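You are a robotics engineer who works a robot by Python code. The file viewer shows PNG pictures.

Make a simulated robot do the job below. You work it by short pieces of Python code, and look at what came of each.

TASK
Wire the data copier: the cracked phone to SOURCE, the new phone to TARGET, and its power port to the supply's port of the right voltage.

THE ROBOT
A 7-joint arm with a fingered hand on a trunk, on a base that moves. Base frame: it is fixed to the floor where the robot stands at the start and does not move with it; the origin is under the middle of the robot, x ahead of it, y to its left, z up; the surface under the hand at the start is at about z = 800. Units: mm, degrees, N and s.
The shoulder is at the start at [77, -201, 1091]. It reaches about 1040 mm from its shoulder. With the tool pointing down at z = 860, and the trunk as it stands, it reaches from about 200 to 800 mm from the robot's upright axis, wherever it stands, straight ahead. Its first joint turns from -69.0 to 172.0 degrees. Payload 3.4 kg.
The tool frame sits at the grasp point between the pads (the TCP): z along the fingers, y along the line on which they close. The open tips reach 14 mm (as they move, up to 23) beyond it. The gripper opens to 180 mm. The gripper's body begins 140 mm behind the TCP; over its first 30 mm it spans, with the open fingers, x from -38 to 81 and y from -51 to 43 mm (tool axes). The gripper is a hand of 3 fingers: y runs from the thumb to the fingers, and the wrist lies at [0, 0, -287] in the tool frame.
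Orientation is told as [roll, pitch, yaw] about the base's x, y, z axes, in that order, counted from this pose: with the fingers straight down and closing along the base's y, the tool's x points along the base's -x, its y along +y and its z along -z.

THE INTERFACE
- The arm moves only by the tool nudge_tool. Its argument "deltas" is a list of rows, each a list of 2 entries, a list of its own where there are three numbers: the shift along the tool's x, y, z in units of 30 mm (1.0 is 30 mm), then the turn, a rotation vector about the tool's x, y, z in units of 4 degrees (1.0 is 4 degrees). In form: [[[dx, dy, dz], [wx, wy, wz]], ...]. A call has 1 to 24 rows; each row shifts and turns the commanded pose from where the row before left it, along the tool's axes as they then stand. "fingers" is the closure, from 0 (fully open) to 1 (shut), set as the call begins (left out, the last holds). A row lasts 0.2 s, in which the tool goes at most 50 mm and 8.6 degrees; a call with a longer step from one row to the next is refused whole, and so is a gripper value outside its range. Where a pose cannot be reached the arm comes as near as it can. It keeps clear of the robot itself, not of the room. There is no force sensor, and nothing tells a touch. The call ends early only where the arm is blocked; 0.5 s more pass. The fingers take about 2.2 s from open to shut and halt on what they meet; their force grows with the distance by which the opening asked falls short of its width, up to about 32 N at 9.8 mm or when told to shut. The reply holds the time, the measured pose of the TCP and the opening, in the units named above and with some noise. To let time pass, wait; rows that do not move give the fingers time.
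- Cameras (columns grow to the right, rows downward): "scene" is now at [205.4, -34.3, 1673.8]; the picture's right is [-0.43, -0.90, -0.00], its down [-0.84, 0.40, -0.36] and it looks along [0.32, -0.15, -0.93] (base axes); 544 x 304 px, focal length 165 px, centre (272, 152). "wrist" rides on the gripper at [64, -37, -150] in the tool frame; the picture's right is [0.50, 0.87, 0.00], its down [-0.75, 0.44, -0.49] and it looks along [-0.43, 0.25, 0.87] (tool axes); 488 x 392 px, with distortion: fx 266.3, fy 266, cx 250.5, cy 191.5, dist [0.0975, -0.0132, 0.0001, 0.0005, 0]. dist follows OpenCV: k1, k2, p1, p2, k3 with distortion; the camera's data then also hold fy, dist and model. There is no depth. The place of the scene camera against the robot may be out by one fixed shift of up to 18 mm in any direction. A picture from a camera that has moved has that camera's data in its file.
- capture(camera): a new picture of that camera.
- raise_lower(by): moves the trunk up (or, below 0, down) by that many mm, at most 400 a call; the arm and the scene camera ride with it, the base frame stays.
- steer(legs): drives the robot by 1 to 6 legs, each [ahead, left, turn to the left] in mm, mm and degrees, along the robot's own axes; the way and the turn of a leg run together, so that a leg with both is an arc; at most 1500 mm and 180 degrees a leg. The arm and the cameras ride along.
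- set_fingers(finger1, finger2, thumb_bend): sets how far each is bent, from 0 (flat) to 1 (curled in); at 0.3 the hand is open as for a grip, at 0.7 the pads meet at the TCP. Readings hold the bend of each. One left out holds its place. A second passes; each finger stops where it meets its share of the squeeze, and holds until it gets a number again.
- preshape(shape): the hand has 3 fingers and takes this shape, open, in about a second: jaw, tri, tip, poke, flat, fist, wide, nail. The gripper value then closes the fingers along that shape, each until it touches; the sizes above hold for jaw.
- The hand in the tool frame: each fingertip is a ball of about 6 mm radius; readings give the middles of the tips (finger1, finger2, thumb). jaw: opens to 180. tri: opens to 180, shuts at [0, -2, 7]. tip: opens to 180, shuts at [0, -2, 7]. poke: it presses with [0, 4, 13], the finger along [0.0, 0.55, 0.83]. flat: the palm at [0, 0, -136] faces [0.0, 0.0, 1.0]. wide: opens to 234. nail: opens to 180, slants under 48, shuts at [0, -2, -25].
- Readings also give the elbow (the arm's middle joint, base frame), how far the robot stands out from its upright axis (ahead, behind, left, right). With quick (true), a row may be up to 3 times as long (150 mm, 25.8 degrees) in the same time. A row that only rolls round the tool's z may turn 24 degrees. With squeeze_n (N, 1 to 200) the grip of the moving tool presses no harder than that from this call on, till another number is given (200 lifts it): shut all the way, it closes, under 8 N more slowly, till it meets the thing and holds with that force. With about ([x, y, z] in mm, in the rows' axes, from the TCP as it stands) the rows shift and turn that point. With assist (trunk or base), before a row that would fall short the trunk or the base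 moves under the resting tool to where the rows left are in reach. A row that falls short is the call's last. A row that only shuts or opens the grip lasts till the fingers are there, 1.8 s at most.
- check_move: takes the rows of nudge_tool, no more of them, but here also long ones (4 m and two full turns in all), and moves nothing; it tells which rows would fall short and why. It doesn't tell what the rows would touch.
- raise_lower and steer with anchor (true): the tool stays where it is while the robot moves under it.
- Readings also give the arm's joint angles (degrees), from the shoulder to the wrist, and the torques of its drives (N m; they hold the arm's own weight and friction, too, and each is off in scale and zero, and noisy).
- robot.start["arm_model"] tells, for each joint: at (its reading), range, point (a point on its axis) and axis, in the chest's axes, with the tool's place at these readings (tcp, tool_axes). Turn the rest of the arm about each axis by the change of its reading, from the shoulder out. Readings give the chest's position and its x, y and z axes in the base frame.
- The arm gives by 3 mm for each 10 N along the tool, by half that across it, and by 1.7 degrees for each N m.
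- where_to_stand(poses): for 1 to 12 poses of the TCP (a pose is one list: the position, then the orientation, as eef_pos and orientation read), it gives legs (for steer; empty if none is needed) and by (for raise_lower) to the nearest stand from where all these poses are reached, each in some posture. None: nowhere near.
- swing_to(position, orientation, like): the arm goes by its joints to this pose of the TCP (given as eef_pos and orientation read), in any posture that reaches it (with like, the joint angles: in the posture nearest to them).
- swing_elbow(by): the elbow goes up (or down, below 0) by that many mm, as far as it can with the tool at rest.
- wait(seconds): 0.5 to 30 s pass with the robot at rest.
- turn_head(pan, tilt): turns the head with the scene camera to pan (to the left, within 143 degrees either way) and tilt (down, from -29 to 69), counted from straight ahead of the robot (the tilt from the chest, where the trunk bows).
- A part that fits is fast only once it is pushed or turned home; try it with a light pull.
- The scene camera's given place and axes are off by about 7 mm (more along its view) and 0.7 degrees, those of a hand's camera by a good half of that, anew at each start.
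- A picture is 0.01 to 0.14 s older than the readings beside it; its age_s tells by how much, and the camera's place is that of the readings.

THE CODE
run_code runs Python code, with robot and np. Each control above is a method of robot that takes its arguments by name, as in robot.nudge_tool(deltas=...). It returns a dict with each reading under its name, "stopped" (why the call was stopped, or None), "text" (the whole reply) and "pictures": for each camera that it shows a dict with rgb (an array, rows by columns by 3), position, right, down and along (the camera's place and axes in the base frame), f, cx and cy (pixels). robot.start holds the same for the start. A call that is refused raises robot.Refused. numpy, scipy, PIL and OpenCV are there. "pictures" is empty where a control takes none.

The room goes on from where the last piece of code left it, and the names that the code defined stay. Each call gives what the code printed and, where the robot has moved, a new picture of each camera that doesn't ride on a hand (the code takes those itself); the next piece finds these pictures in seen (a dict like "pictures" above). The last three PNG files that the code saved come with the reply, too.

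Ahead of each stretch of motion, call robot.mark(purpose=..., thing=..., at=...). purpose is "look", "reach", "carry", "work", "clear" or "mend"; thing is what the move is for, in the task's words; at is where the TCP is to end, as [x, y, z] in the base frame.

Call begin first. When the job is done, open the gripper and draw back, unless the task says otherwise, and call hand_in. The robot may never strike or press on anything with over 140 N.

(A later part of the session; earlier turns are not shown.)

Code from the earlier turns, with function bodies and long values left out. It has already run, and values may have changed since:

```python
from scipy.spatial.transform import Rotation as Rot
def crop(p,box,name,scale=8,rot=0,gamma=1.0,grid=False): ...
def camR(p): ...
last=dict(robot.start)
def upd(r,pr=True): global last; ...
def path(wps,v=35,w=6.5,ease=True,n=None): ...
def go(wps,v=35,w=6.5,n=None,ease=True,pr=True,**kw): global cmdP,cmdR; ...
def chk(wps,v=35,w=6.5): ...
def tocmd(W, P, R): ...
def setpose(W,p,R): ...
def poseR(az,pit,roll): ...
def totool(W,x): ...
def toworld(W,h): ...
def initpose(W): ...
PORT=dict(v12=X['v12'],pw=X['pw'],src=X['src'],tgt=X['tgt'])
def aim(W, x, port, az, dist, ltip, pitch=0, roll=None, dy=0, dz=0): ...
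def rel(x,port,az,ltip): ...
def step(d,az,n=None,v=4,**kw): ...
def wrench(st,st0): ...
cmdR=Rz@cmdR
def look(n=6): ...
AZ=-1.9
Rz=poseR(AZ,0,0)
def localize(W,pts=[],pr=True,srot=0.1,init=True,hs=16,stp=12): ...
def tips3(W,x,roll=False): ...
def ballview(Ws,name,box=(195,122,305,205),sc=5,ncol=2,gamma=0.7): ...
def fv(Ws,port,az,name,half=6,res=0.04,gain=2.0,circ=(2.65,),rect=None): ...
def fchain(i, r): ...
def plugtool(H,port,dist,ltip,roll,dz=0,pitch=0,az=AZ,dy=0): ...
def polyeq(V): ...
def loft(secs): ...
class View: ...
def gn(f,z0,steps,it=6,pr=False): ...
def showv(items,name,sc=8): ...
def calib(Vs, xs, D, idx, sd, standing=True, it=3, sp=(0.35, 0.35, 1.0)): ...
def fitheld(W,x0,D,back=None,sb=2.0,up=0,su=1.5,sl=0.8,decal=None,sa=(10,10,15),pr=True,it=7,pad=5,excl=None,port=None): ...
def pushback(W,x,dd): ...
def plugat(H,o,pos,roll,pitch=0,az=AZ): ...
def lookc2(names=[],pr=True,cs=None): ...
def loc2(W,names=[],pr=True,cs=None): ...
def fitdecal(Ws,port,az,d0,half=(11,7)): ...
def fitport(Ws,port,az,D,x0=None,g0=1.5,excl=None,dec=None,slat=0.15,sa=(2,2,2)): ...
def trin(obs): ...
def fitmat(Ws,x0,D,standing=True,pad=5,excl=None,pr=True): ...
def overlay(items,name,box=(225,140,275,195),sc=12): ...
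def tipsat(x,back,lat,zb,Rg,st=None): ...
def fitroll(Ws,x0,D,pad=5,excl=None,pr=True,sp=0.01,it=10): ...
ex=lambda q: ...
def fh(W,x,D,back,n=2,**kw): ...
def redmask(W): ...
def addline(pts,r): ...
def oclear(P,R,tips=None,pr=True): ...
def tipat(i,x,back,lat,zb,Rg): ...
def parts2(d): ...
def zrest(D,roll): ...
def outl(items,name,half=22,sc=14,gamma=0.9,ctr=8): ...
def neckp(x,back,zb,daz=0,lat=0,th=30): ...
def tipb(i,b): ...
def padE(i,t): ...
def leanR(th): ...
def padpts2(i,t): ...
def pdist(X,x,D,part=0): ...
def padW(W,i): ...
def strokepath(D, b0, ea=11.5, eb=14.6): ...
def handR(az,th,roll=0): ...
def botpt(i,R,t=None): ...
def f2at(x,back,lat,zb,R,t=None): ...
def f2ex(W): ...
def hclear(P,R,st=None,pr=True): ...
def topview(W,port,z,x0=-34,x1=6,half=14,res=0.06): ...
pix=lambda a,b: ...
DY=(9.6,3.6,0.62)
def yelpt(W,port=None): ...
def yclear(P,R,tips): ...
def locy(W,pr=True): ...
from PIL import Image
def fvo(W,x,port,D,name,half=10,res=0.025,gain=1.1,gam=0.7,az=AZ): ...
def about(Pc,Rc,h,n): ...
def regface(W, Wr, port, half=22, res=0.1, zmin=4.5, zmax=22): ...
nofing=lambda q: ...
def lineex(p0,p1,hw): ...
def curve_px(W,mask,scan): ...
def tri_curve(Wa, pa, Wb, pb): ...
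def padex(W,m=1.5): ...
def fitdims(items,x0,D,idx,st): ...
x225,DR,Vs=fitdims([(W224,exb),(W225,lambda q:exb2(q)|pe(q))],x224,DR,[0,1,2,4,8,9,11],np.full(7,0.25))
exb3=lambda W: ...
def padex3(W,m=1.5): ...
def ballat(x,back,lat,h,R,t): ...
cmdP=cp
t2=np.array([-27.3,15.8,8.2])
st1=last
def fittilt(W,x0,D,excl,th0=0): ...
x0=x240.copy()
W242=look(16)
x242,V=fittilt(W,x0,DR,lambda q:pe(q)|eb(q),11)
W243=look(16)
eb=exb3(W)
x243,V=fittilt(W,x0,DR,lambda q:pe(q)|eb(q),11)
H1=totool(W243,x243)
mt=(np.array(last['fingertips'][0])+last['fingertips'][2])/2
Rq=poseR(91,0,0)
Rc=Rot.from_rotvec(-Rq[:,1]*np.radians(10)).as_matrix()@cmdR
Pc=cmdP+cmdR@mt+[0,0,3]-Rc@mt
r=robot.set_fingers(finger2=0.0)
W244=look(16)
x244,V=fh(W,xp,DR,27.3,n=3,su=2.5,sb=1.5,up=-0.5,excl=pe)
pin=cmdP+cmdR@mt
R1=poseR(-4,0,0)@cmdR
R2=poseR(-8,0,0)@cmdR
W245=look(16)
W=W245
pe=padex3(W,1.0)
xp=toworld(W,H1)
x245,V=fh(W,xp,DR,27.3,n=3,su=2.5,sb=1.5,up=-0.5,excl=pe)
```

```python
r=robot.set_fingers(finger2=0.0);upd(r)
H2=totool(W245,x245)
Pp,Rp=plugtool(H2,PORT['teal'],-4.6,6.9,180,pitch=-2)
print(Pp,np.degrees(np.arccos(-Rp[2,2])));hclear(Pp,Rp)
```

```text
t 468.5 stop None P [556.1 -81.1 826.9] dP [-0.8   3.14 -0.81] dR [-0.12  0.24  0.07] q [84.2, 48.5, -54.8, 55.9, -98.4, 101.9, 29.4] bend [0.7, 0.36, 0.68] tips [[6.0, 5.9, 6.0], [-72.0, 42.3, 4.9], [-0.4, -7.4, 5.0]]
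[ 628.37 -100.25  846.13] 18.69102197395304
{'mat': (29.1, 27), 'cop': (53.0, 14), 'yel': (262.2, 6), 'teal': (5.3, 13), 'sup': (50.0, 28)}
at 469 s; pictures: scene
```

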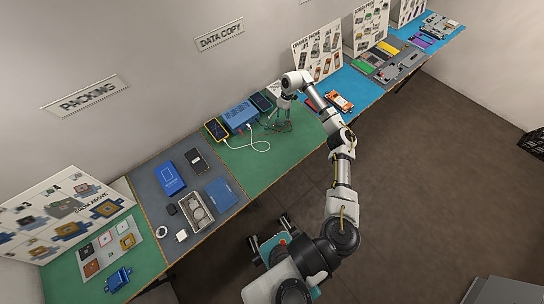

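```python
r=robot.set_fingers(finger2=0.0);upd(r)
hclear(Pp,Rp)
W246=look(12);W=W246;localize(W);pe=padex3(W,1.0)
x246,V=fh(W,toworld(W,H2),DR,27.3,n=2,su=2.5,sb=1.5,up=-1,excl=pe);H2=totool(W,x246)
Pp,Rp=plugtool(H2,PORT['teal'],16,6.9,180,pitch=-2);Pf,Rf=tocmd(W,Pp,Rp)
def mid(pin,az,th): R_=handR(az,th);return np.array(pin,float)-R_@mt,R_
wps=[mid([560,-96,842],68,16),mid([568,-103,849],35,18),mid([586,-101,847],8,18),(Pf,Rf)]
OBS=[];addline([(660,3.4,841),(622,4,840),(590,-8,828),(568.7,-22.8,819.5),(547,-37,808),(510,-62,804)],3);addline([(660,3.4,841),(632,4,841)],8)
for p,r_ in path(wps,v=10,w=5)[::2]:
    print(p.round(),end=' ');o=hclear(p,r_,pr=False);print({k:float(v[0]) for k,v in o.items()},oclear(p,r_,pr=False).round(1))
chk(wps+[(Pf+Rz@[30,0,0],Rf)],v=14,w=6.5)
```

```text
t 469.6 stop None P [556.1 -81.1 826.9] dP [-0.8   3.14 -0.81] dR [-0.12  0.24  0.07] q [84.1, 48.5, -54.8, 55.9, -98.4, 101.9, 29.4] bend [0.7, 0.23, 0.68] tips [[6.0, 5.9, 6.0], [-91.7, 52.4, -1.1], [-0.4, -7.4, 5.0]]
{'mat': (29.1, 27), 'cop': (53.5, 14), 'yel': (262.2, 6), 'teal': (17.8, 13), 'sup': (50.0, 28)}
loc n 287 [-0.44  0.47 -0.04  0.11 -0.06  0.02] mat res 0.07 pt res [] vs cmd [-0.87  2.06 -0.55]
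pose [559.54 -56.36 820.42  79.59  -5.39 173.28] sig [0.1 0.1 0.4 0.4 0.5 1. ] pinch [-27.5  -0.5  -1.9] rms 4.1
[557. -86. 830.] {'mat': 15.1, 'cop': 79.9, 'yel': 189.2, 'teal': 57.1, 'sup': 56.4} 31.9
[560. -92. 843.] {'mat': 27.3, 'cop': 62.4, 'yel': 191.9, 'teal': 65.1, 'sup': 58.6} 30.9
[562. -96. 849.] {'mat': 33.8, 'cop': 44.7, 'yel': 197.1, 'teal': 70.6, 'sup': 65.0} 31.0
[ 564. -100.  852.] {'mat': 36.7, 'cop': 29.5, 'yel': 205.1, 'teal': 57.3, 'sup': 72.3} 31.2
[ 566. -102.  854.] {'mat': 38.6, 'cop': 16.6, 'yel': 216.2, 'teal': 42.4, 'sup': 78.6} 39.8
[ 569. -103.  855.] {'mat': 39.4, 'cop': 9.3, 'yel': 228.9, 'teal': 31.6, 'sup': 83.3} 50.5
[ 573. -103.  855.] {'mat': 39.2, 'cop': 19.6, 'yel': 242.1, 'teal': 27.2, 'sup': 83.3} 54.8
[ 579. -102.  854.] {'mat': 38.5, 'cop': 32.5, 'yel': 256.2, 'teal': 26.4, 'sup': 81.6} 54.9
[ 588. -102.  853.] {'mat': 37.3, 'cop': 46.2, 'yel': 271.0, 'teal': 25.2, 'sup': 71.1} 54.9
[ 605. -102.  848.] {'mat': 31.1, 'cop': 54.0, 'yel': 271.3, 'teal': 19.9, 'sup': 61.0} 57.4
every row is in reach
fingertips at the last pose, as now bent (base frame): [[637.0, -91.0, 841.0], [738.0, -98.0, 879.0], [636.0, -106.0, 840.0]]
at 470 s; pictures: scene
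```

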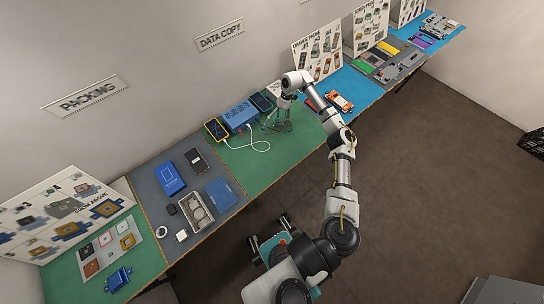

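```python
wps=[mid([559,-97,842],68,16),mid([563,-106,850],35,18),mid([584,-102,847],8,18),(Pf,Rf)]
print(min(hclear(p,r_,pr=False)['cop'][0] for p,r_ in path(wps,v=10,w=2)))
go(wps,v=10,w=5)
W247=look(16);W=W247;initpose(W);localize(W,init=False)
try:
    pt,z=yelpt(W,PORT['teal']);print('decal',z)
except Exception as e: print(e)
Image.fromarray(np.clip(W['rgb'],0,255).astype(np.uint8)).resize((1464,1176),Image.LANCZOS).save('w.png')
ballview(['W246','W247'],'b.png',sc=6,box=(195,122,305,250))
fv([W],PORT['teal'],AZ,'f.png',half=14,res=0.035,gain=1.3,circ=(),rect=(9.6,3.6))
```

```text
14.5
t 474.0 stop None P [607.9 -98.4 845.8] dP [-0.75  3.23 -0.88] dR [-0.21  0.33  0.12] q [81.1, 51.4, -49.7, 65.4, -105.1, 89.6, 114.9] bend [0.7, 0.22, 0.68] tips [[6.0, 5.9, 6.0], [-93.9, 53.6, -2.2], [0.2, -5.7, 5.7]]
loc n 18 [-0.47  1.15  0.36  0.06  0.02 -0.18] mat res 0.27 pt res [] vs cmd [-1.42  1.69  0.07]
decal [ 0.47 -0.01  9.76  3.9   0.42 -0.4 ]
at 474 s; pictures: scene, w.png, b.png, f.png
```

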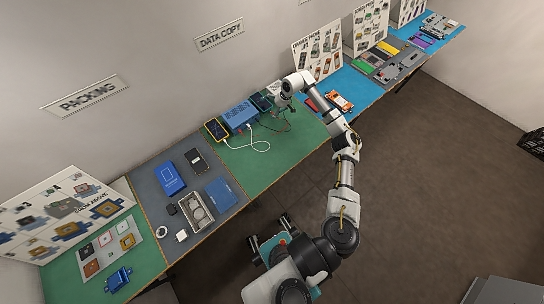

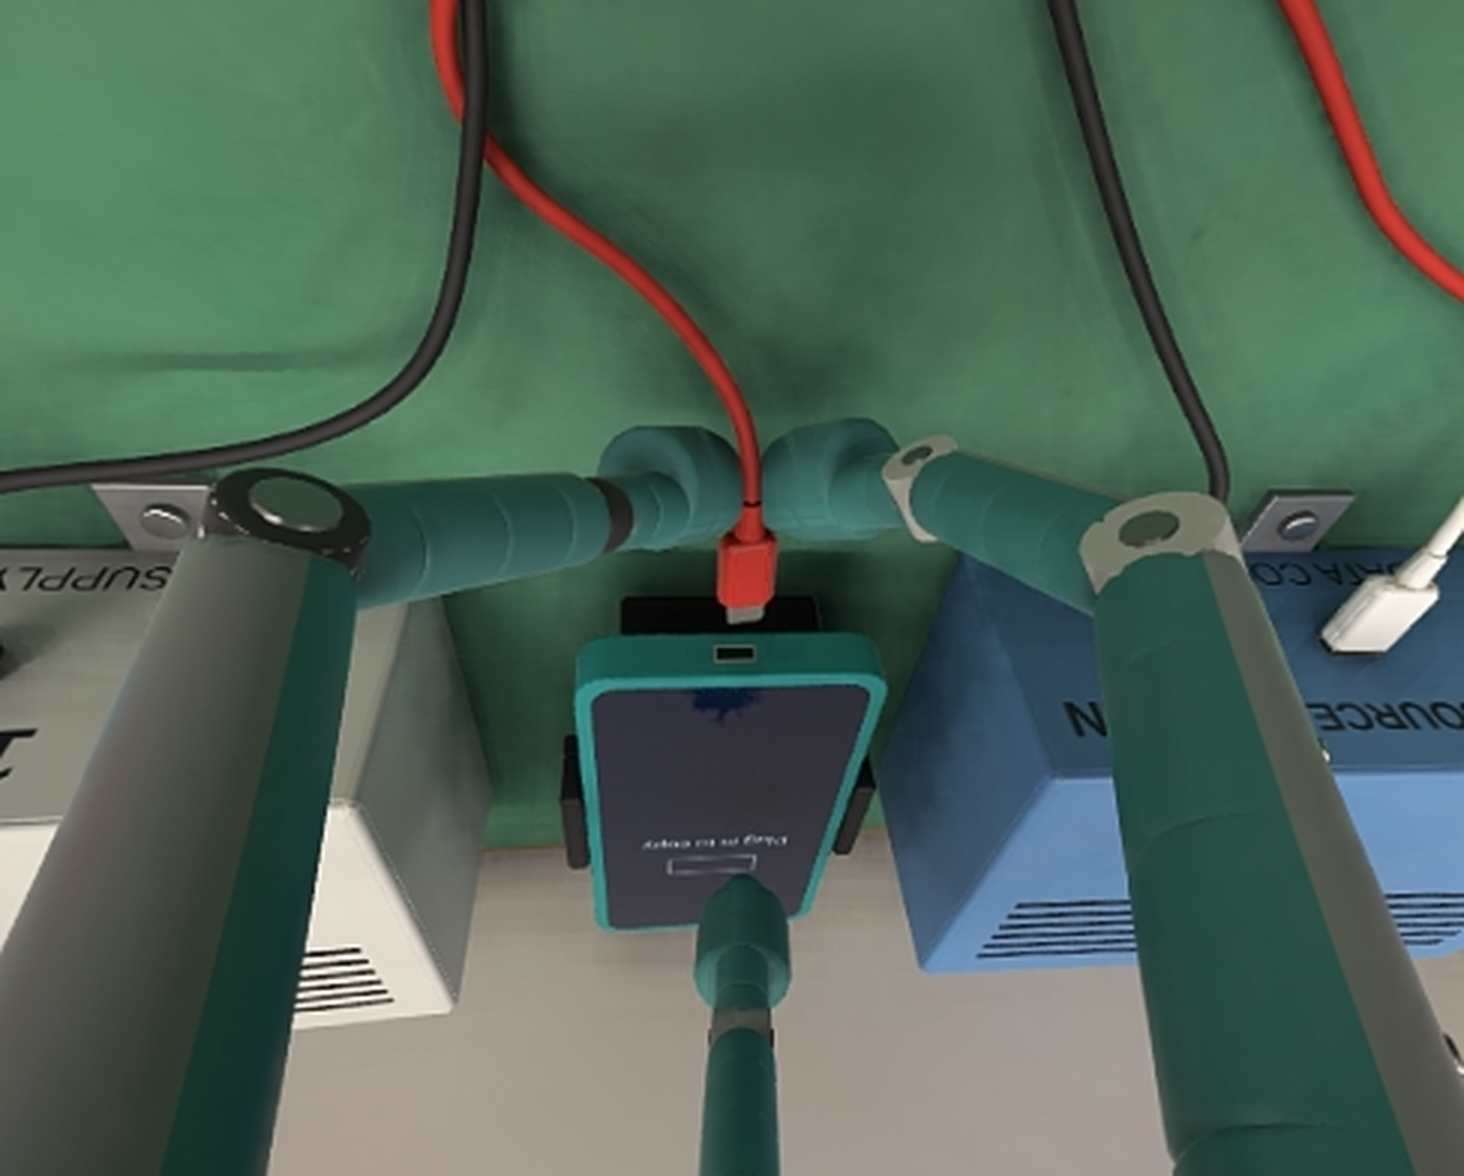

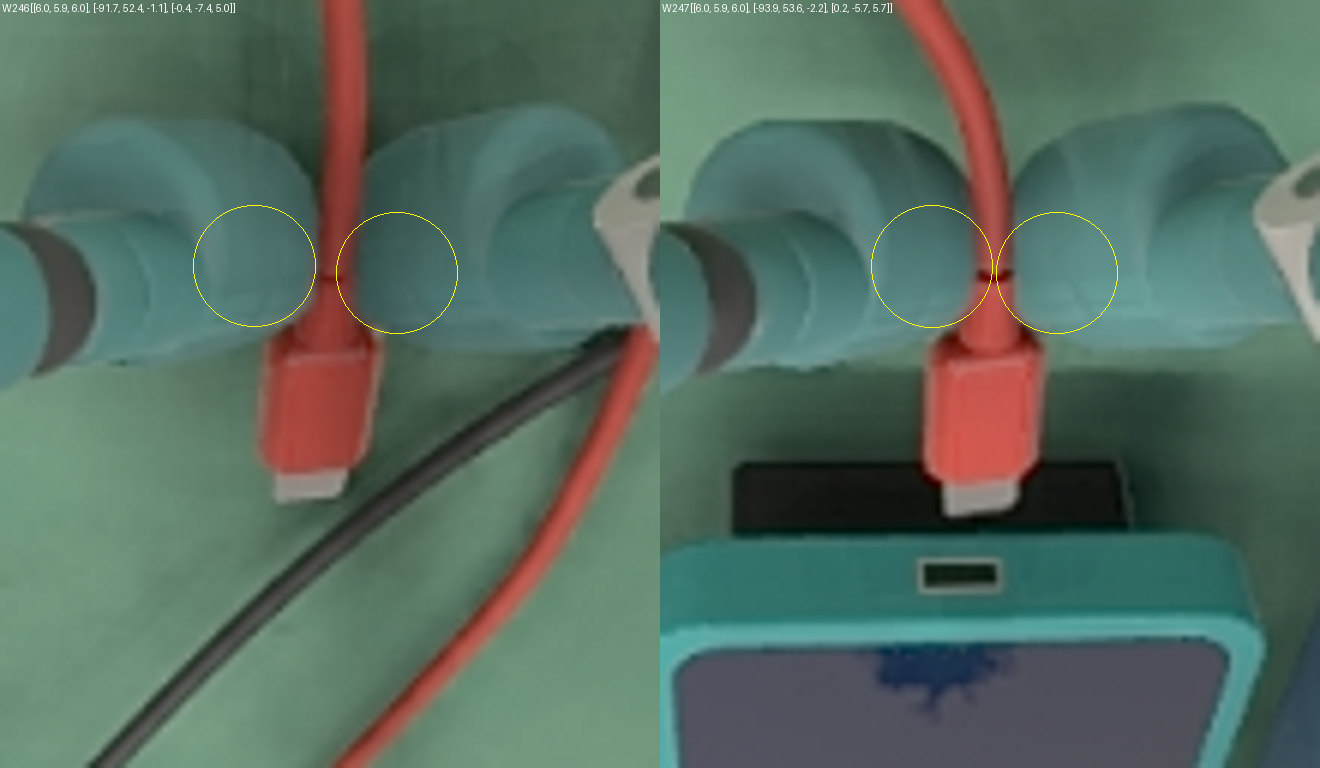

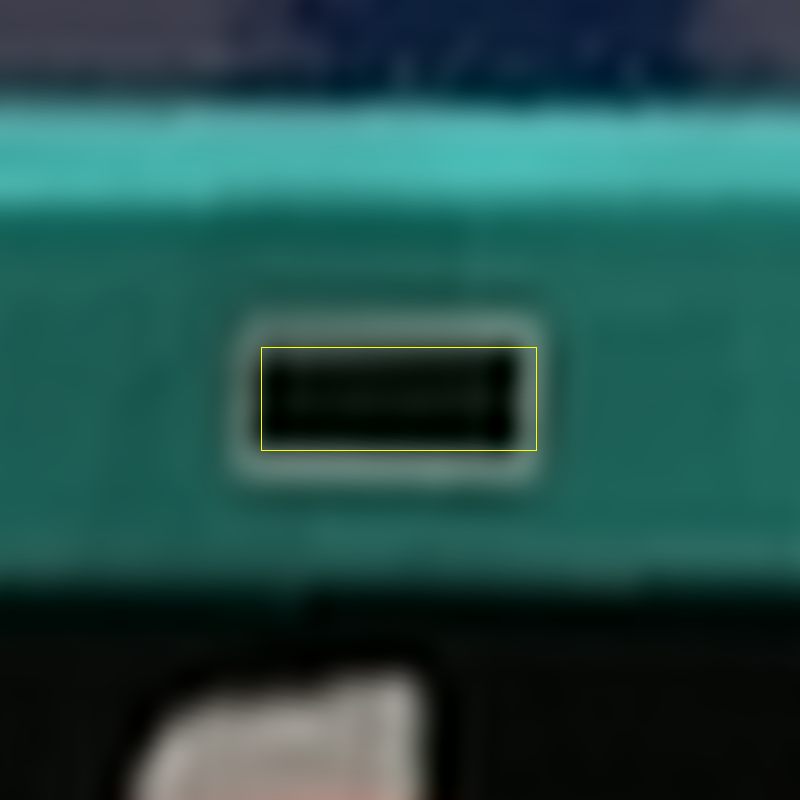

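```python
PT=PORT['teal']
def loct(W):
    initpose(W);localize(W,init=False,pr=False);pt,z=yelpt(W,PT);print('decal',z.round(2));localize(W,[pt],init=False);return W
W=loct(W247);pe=padex3(W,1.0)
xp=toworld(W,H2);rel(xp,PT,AZ,6.9);items=[]
for dr,dp in((0,0),(-8,3),(-16,3)):
    x,V=fh(W,xp+[0,0,0,0,dp,dr],DR,27.3,n=3,su=2.5,sb=1.5,up=-1,excl=pe);rel(x,PT,AZ,6.9);items.append((V,x,DR))
showv(items,'v.png',sc=10)
crop(W,(232,160,268,215),'c.png',scale=18)
```

```text
decal [ 0.47 -0.01  9.76  3.9   0.42 -0.4 ]
loc n 18 [ 0.09 -0.34 -0.04  0.01  0.06  0.04] mat res 0.31 pt res [[-0.44, 0.04]] vs cmd [-1.37  1.54  0.02]
tip rel port (axial,left,up) [-16.51  -0.5    0.39] yaw 0.1 pitch -2.3 roll 179.5
pose [631.79 -98.47 844.98   0.52   1.12 174.15] sig [0.1 0.  0.5 0.2 0.4 0.8] pinch [-25.5   0.4  -4. ] rms 5.7
tip rel port (axial,left,up) [-18.44   0.48   4.24] yaw 2.4 pitch 1.1 roll 174.2
pose [632.74 -98.38 844.2    0.5    1.53 174.22] sig [0.1 0.1 0.5 0.2 0.3 0.8] pinch [-26.4   0.4  -3. ] rms 5.8
tip rel port (axial,left,up) [-17.5    0.6    3.51] yaw 2.4 pitch 1.5 roll 174.2
pose [632.28 -98.44 844.58   0.45   1.42 173.95] sig [0.1 0.  0.5 0.2 0.4 0.8] pinch [-26.    0.4  -3.5] rms 5.8
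tip rel port (axial,left,up) [-17.95   0.52   3.88] yaw 2.3 pitch 1.4 roll 173.9
at 474 s; pictures: v.png, c.png
```

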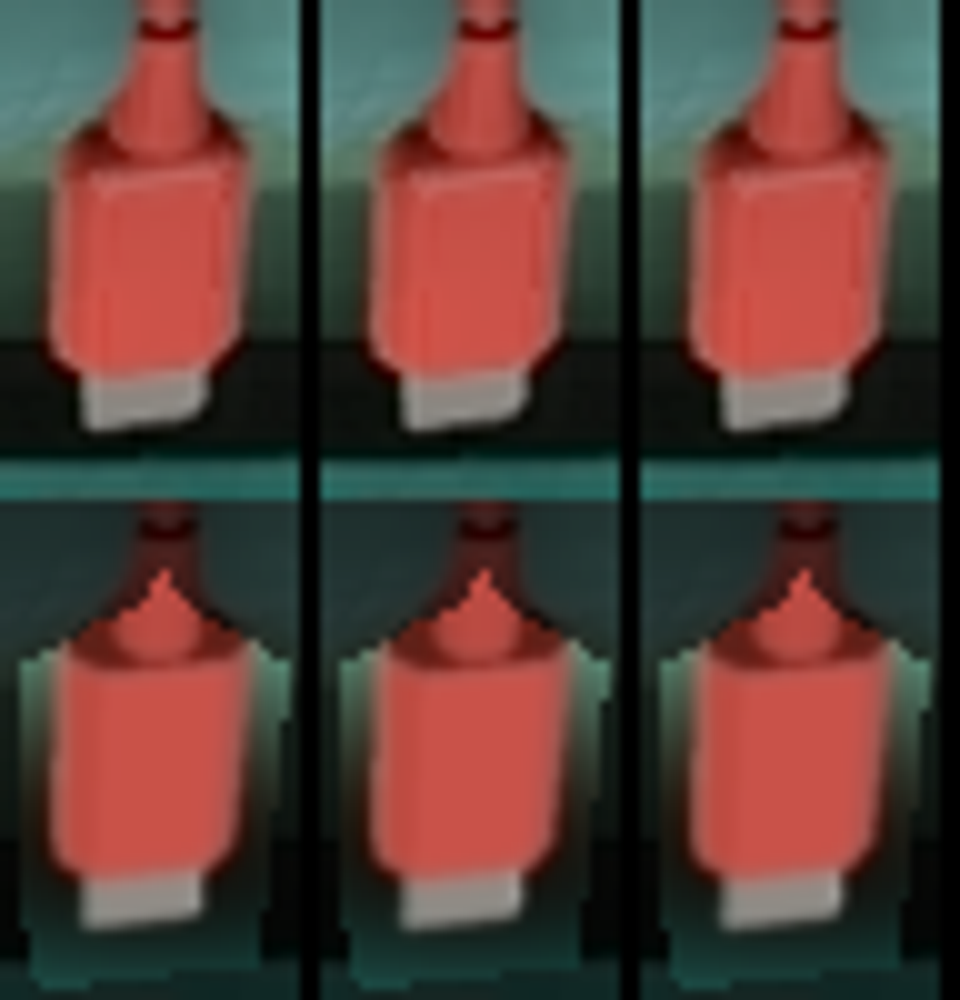

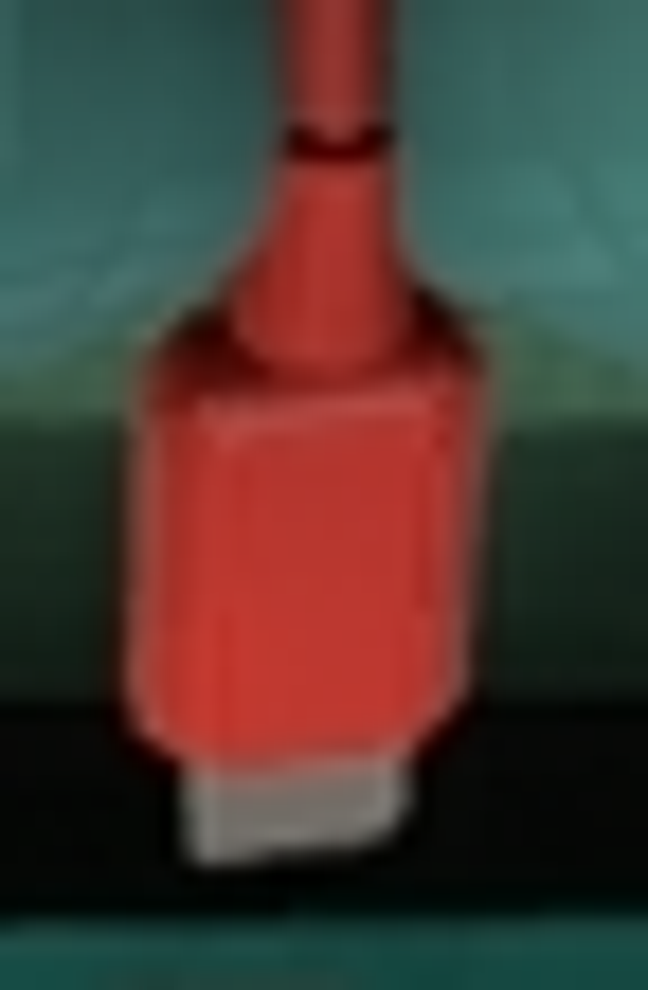

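```python
x247=np.r_[632.9,-98.37,844.05,0.5,1.4,174.1];H3=totool(W247,x247)
Pc,Rc=aim(W247,x247,PT,AZ,4,6.9,pitch=0.5,roll=180,dy=-0.1)
print(Pc-cmdP,np.degrees(Rot.from_matrix(Rc@cmdR.T).as_rotvec()))
robot.mark(purpose='carry',thing='red cable, USB-C plug to the new phone',at=[float(v) for v in Pc])
go([(Pc,Rc)],v=4,w=2)
W248=look(16);W=W248;initpose(W);localize(W,init=False,pr=False);regface(W,W247,PT,half=42,res=0.15,zmin=2.2,zmax=22)
pe=padex3(W,1.0);xp=toworld(W,H3);rel(xp,PT,AZ,6.9)
x248,V=fh(W,xp,DR,26.7,n=3,su=1.0,sb=0.7,up=-2.8,excl=pe,decal=(PT,AZ,DY));rel(x248,PT,AZ,6.9)
fvo(W,x248,PT,DR,'f.png',half=12,res=0.025)
ballview(['W247','W248'],'b.png',sc=6,box=(195,122,305,250))
```

```text
[13.29 -0.12 -3.01] [ 5.91  0.83 -2.3 ]
t 475.6 stop None P [620.1 -99.4 842. ] dP [-1.84  2.35 -1.67] dR [-0.13  0.48 -0.3 ] q [81.4, 48.8, -48.3, 57.8, -102.2, 89.6, 113.7] bend [0.7, 0.22, 0.68] tips [[6.0, 5.9, 6.0], [-93.9, 53.6, -2.2], [0.2, -5.7, 5.7]]
reg 0.94 0 0
tip rel port (axial,left,up) [-3.75  0.4  -0.35] yaw -0.3 pitch 0.6 roll -179.9
pose [ 646.3   -98.6   840.12   -1.99   -0.61 -179.51] sig [0.1 0.1 0.5 0.3 0.4 1. ] pinch [-26.3   0.4  -3.2] rms 5.4
tip rel port (axial,left,up) [-3.92  0.52 -0.82] yaw -0.1 pitch -0.6 roll -179.5
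cam [-144.8   -28.38  119.74]
at 476 s; pictures: scene, f.png, b.png
```

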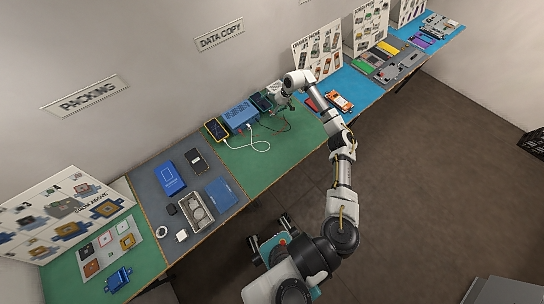

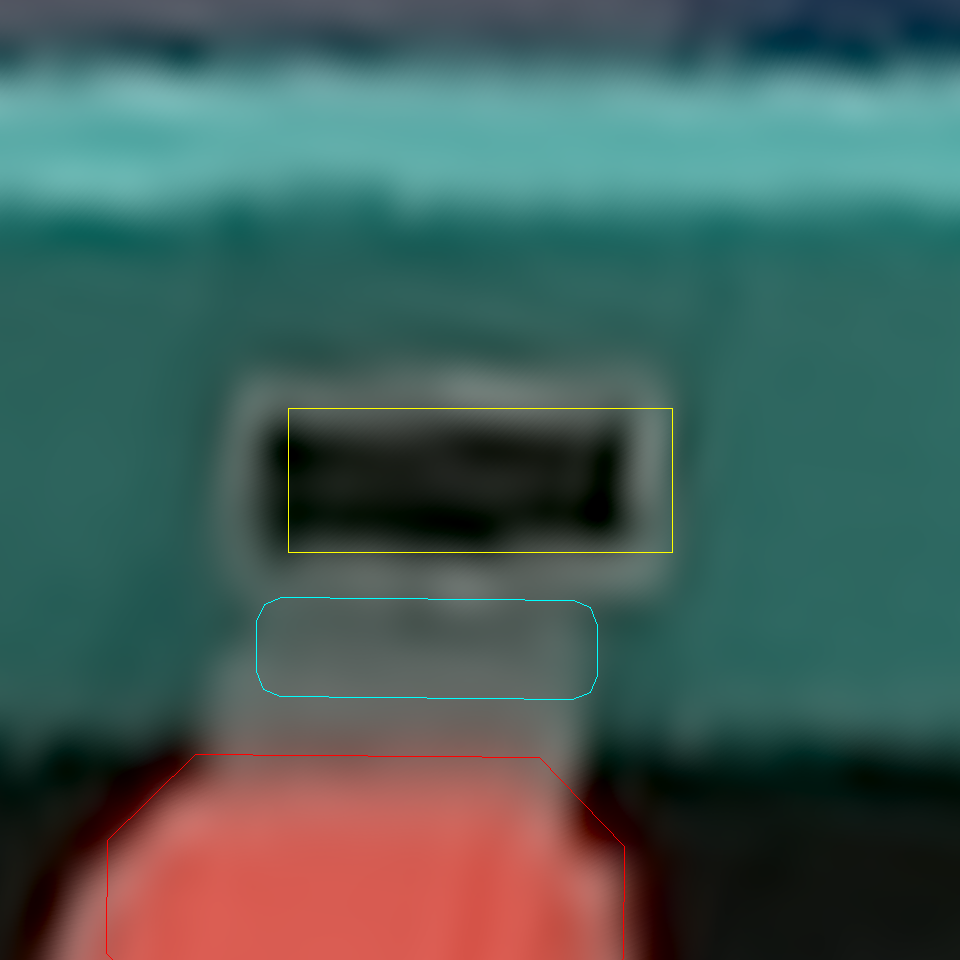

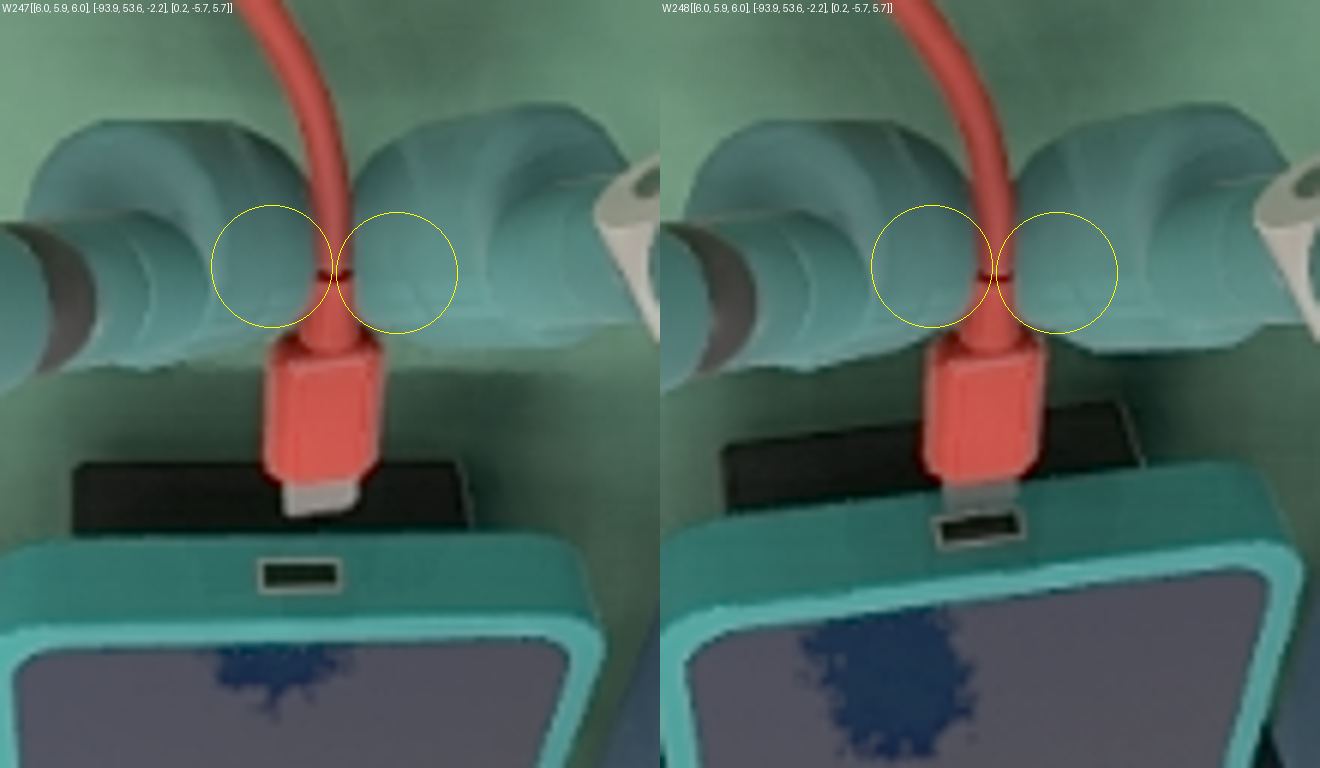

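```python
setpose(W248,W248['position']+Rz@[0,-0.83,0.1],camR(W248));x248[:3]+=Rz@[0,-0.83,0.1];H4=totool(W248,x248)
st1=last;Pe0=np.array(last['eef_pos'])
robot.mark(purpose='work',thing="red USB-C plug into the new phone's port",at=[float(v) for v in cmdP+Rz@[9,0.3,0.5]])
go([(cmdP+Rz@[1.5,0.3,0.5],cmdR),(cmdP+Rz@[4.0,0.3,0.5],cmdR)],v=1.5,n=3)
print('F',wrench(last,st1)@Rz,'travel',(np.array(last['eef_pos'])-Pe0)@Rz)
def lookt(Wr,H):
    W=look(16);setpose(W,Wr['position']+(W['cmd'][0]-Wr['cmd'][0]),W['cmd'][1]@Wr['cmd'][1].T@camR(Wr))
    p0=W['position'].copy();regface(W,Wr,PT,half=42,res=0.1,zmin=2.6,zmax=14);print('shift',(W['position']-p0)@Rz);return W
W249=W=lookt(W248,H4)
pe=padex3(W,1.0);xp=toworld(W,H4);rel(xp,PT,AZ,6.9)
x249,V=fh(W,xp,DR,26.5,n=3,su=1.0,sb=0.7,up=-3,excl=pe,decal=(PT,AZ,DY));rel(x249,PT,AZ,6.9)
fvo(W,x249,PT,DR,'f.png',half=12,res=0.025)
ballview(['W248','W249'],'b.png',sc=6,box=(195,122,305,250))
```

```text
t 476.5 stop None P [623.  -99.4 843.9] dP [-2.95  2.18 -0.27] dR [-0.05  0.43 -0.28] q [81.7, 48.3, -48.4, 56.8, -102.4, 89.7, 113.3] bend [0.7, 0.22, 0.68] tips [[6.0, 5.0, 6.0], [-93.9, 53.6, -2.2], [-0.9, -7.1, 5.8]]
F [ 1.84 -0.85  0.53] travel [2.9 0.1 1.9]
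reg 0.91 0 0
shift [ 0.   0.  -1.1]
tip rel port (axial,left,up) [ 0.08 -0.01 -1.32] yaw -0.1 pitch -0.6 roll -179.5
pose [ 649.32  -99.59  840.97   -2.14    1.04 -180.06] sig [0.1 0.1 0.4 0.2 0.4 0.9] pinch [-25.5  -0.7  -3.9] rms 4.6
tip rel port (axial,left,up) [-0.88 -0.38  0.22] yaw -0.2 pitch 1.0 roll -180.1
cam [-140.8   -28.91  119.24]
at 477 s; pictures: scene, f.png, b.png
```

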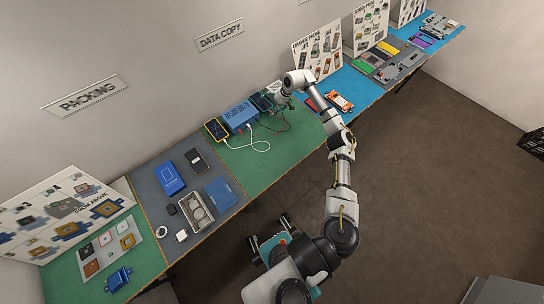

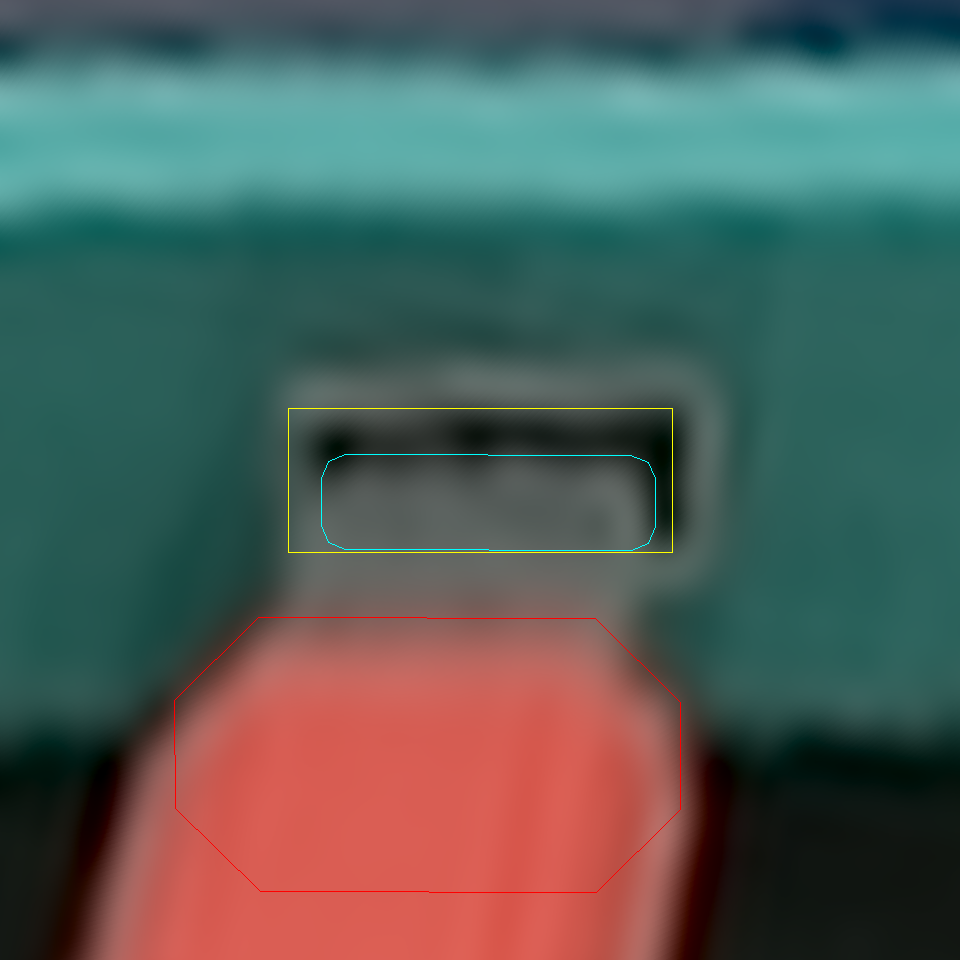

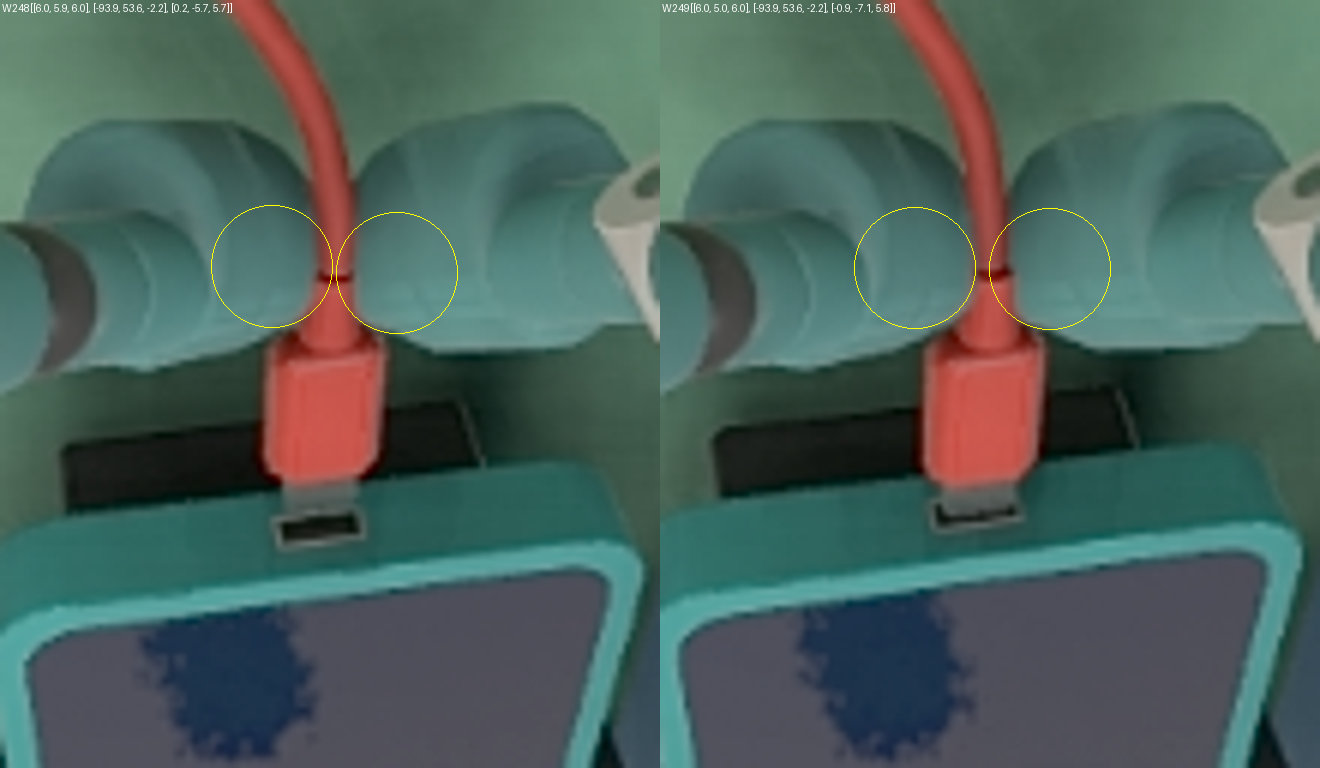

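```python
go([(cmdP+Rz@[0,-0.2,0.6],cmdR),(cmdP+Rz@[2.2,-0.2,0.6],cmdR)],v=1,n=3)
print('F',wrench(last,st1)@Rz,'travel',(np.array(last['eef_pos'])-Pe0)@Rz)
W250=W=lookt(W248,H4)
pe=padex3(W,1.0)
x250,V=fh(W,x249,DR,26.2,n=3,su=1.5,sb=1.0,up=-3,excl=pe,decal=(PT,AZ,DY));rel(x250,PT,AZ,6.9)
fv([W249,W250],PT,AZ,'f2.png',half=12,res=0.035,gain=1.6,circ=(),rect=(9.6,3.6))
ballview(['W249','W250'],'b.png',sc=6,box=(195,122,305,250))
```

```text
t 477.5 stop None P [626.4 -98.5 842.5] dP [-1.74  3.35 -2.27] dR [ 0.03  0.37 -0.17] q [82.1, 47.9, -48.5, 56.1, -102.6, 89.7, 113.0] bend [0.69, 0.22, 0.68] tips [[6.8, 5.3, 7.1], [-93.9, 53.6, -2.2], [-0.9, -7.1, 5.8]]
F [ 4.65 -0.3  -0.03] travel [6.27 1.11 0.5 ]
reg 0.88 0 0
shift [-0.  -0.2 -1.6]
pose [ 649.93  -99.64  841.37   -1.01    0.62 -180.6 ] sig [0.1 0.1 0.4 0.3 0.3 1. ] pinch [-24.    0.1  -5. ] rms 4.3
tip rel port (axial,left,up) [-0.26 -0.27  0.57] yaw 0.9 pitch 0.6 roll -180.6
at 477 s; pictures: scene, f2.png, b.png
```

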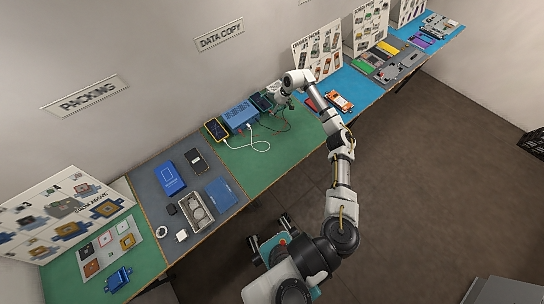

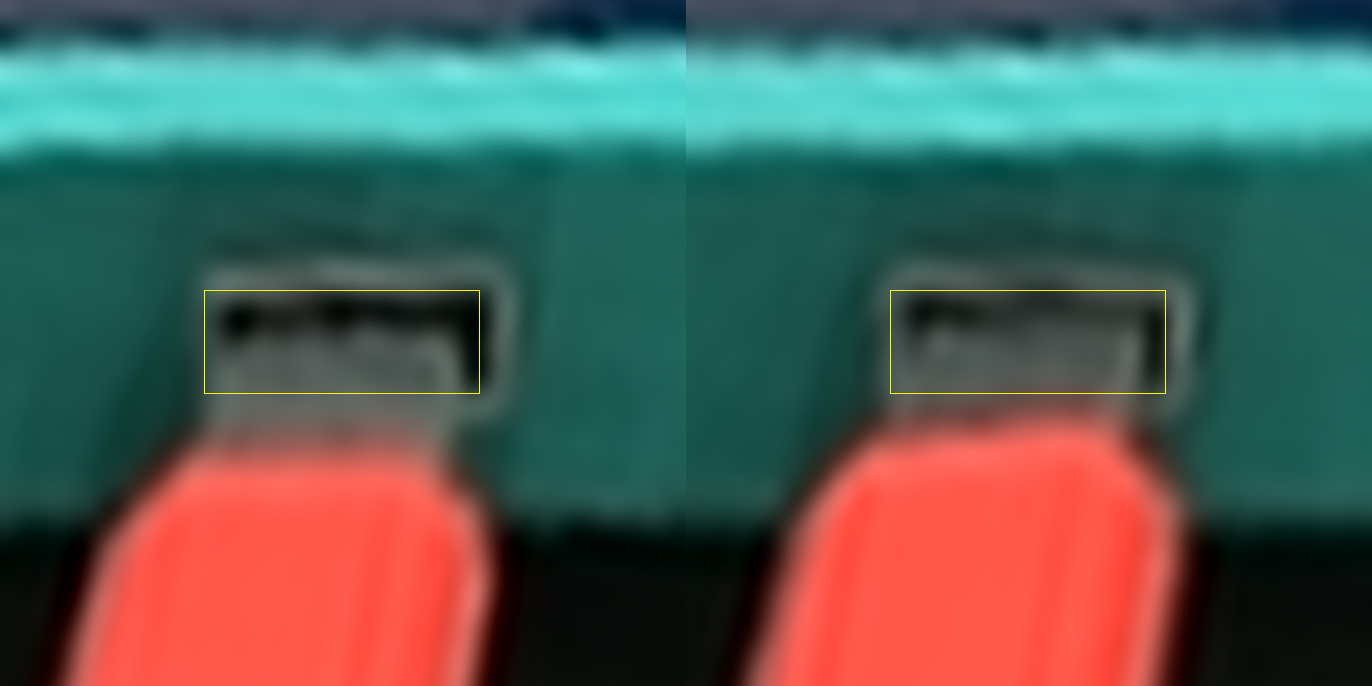

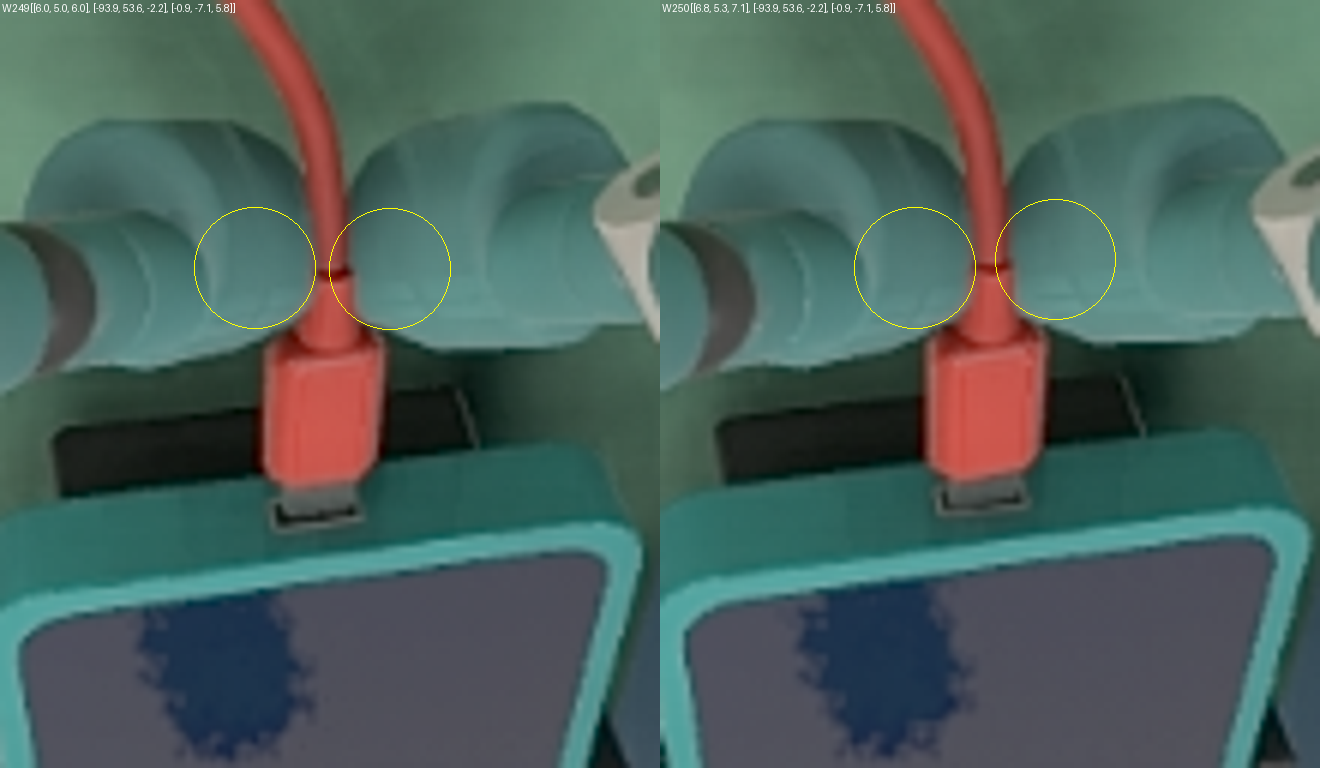

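```python
step([4.2,0,0.3],AZ,n=3)
print('F',wrench(last,st1)@Rz,'travel',(np.array(last['eef_pos'])-Pe0)@Rz)
W251=W=lookt(W248,H4)
pe=padex3(W,1.0)
x251,V=fh(W,x250+[2,0,0,0,0,0],DR,25.8,n=3,su=2.5,sb=2.0,up=-3,excl=pe,port=PT);rel(x251,PT,AZ,6.9)
fv([W250,W251],PT,AZ,'f2.png',half=12,res=0.035,gain=1.6,circ=(),rect=(9.6,3.6))
ballview(['W250','W251'],'b.png',sc=6,box=(195,122,305,250))
```

```text
t 478.6 stop None P [ 628.3 -100.   844.5] dP [-4.04  1.99 -0.57] dR [ 0.    0.51 -0.18] q [82.5, 47.3, -48.6, 55.0, -102.9, 89.8, 112.6] bend [0.69, 0.19, 0.68] tips [[7.6, 2.7, 6.4], [-97.9, 57.1, -2.7], [-0.3, -7.8, 5.3]]
F [7.61 0.76 0.36] travel [ 8.22 -0.33  2.5 ]
reg 0.88 18 -4
shift [ 0.  -0.7 -2.9]
pose [ 651.43  -99.86  840.69    2.1     1.24 -184.55] sig [0.1 0.1 0.4 0.3 0.6 1. ] pinch [-22.9  -0.1  -5.1] rms 4.6
tip rel port (axial,left,up) [ 1.22 -0.07 -0.04] yaw 4.0 pitch 1.2 roll -184.6
at 479 s; pictures: scene, f2.png, b.png
```

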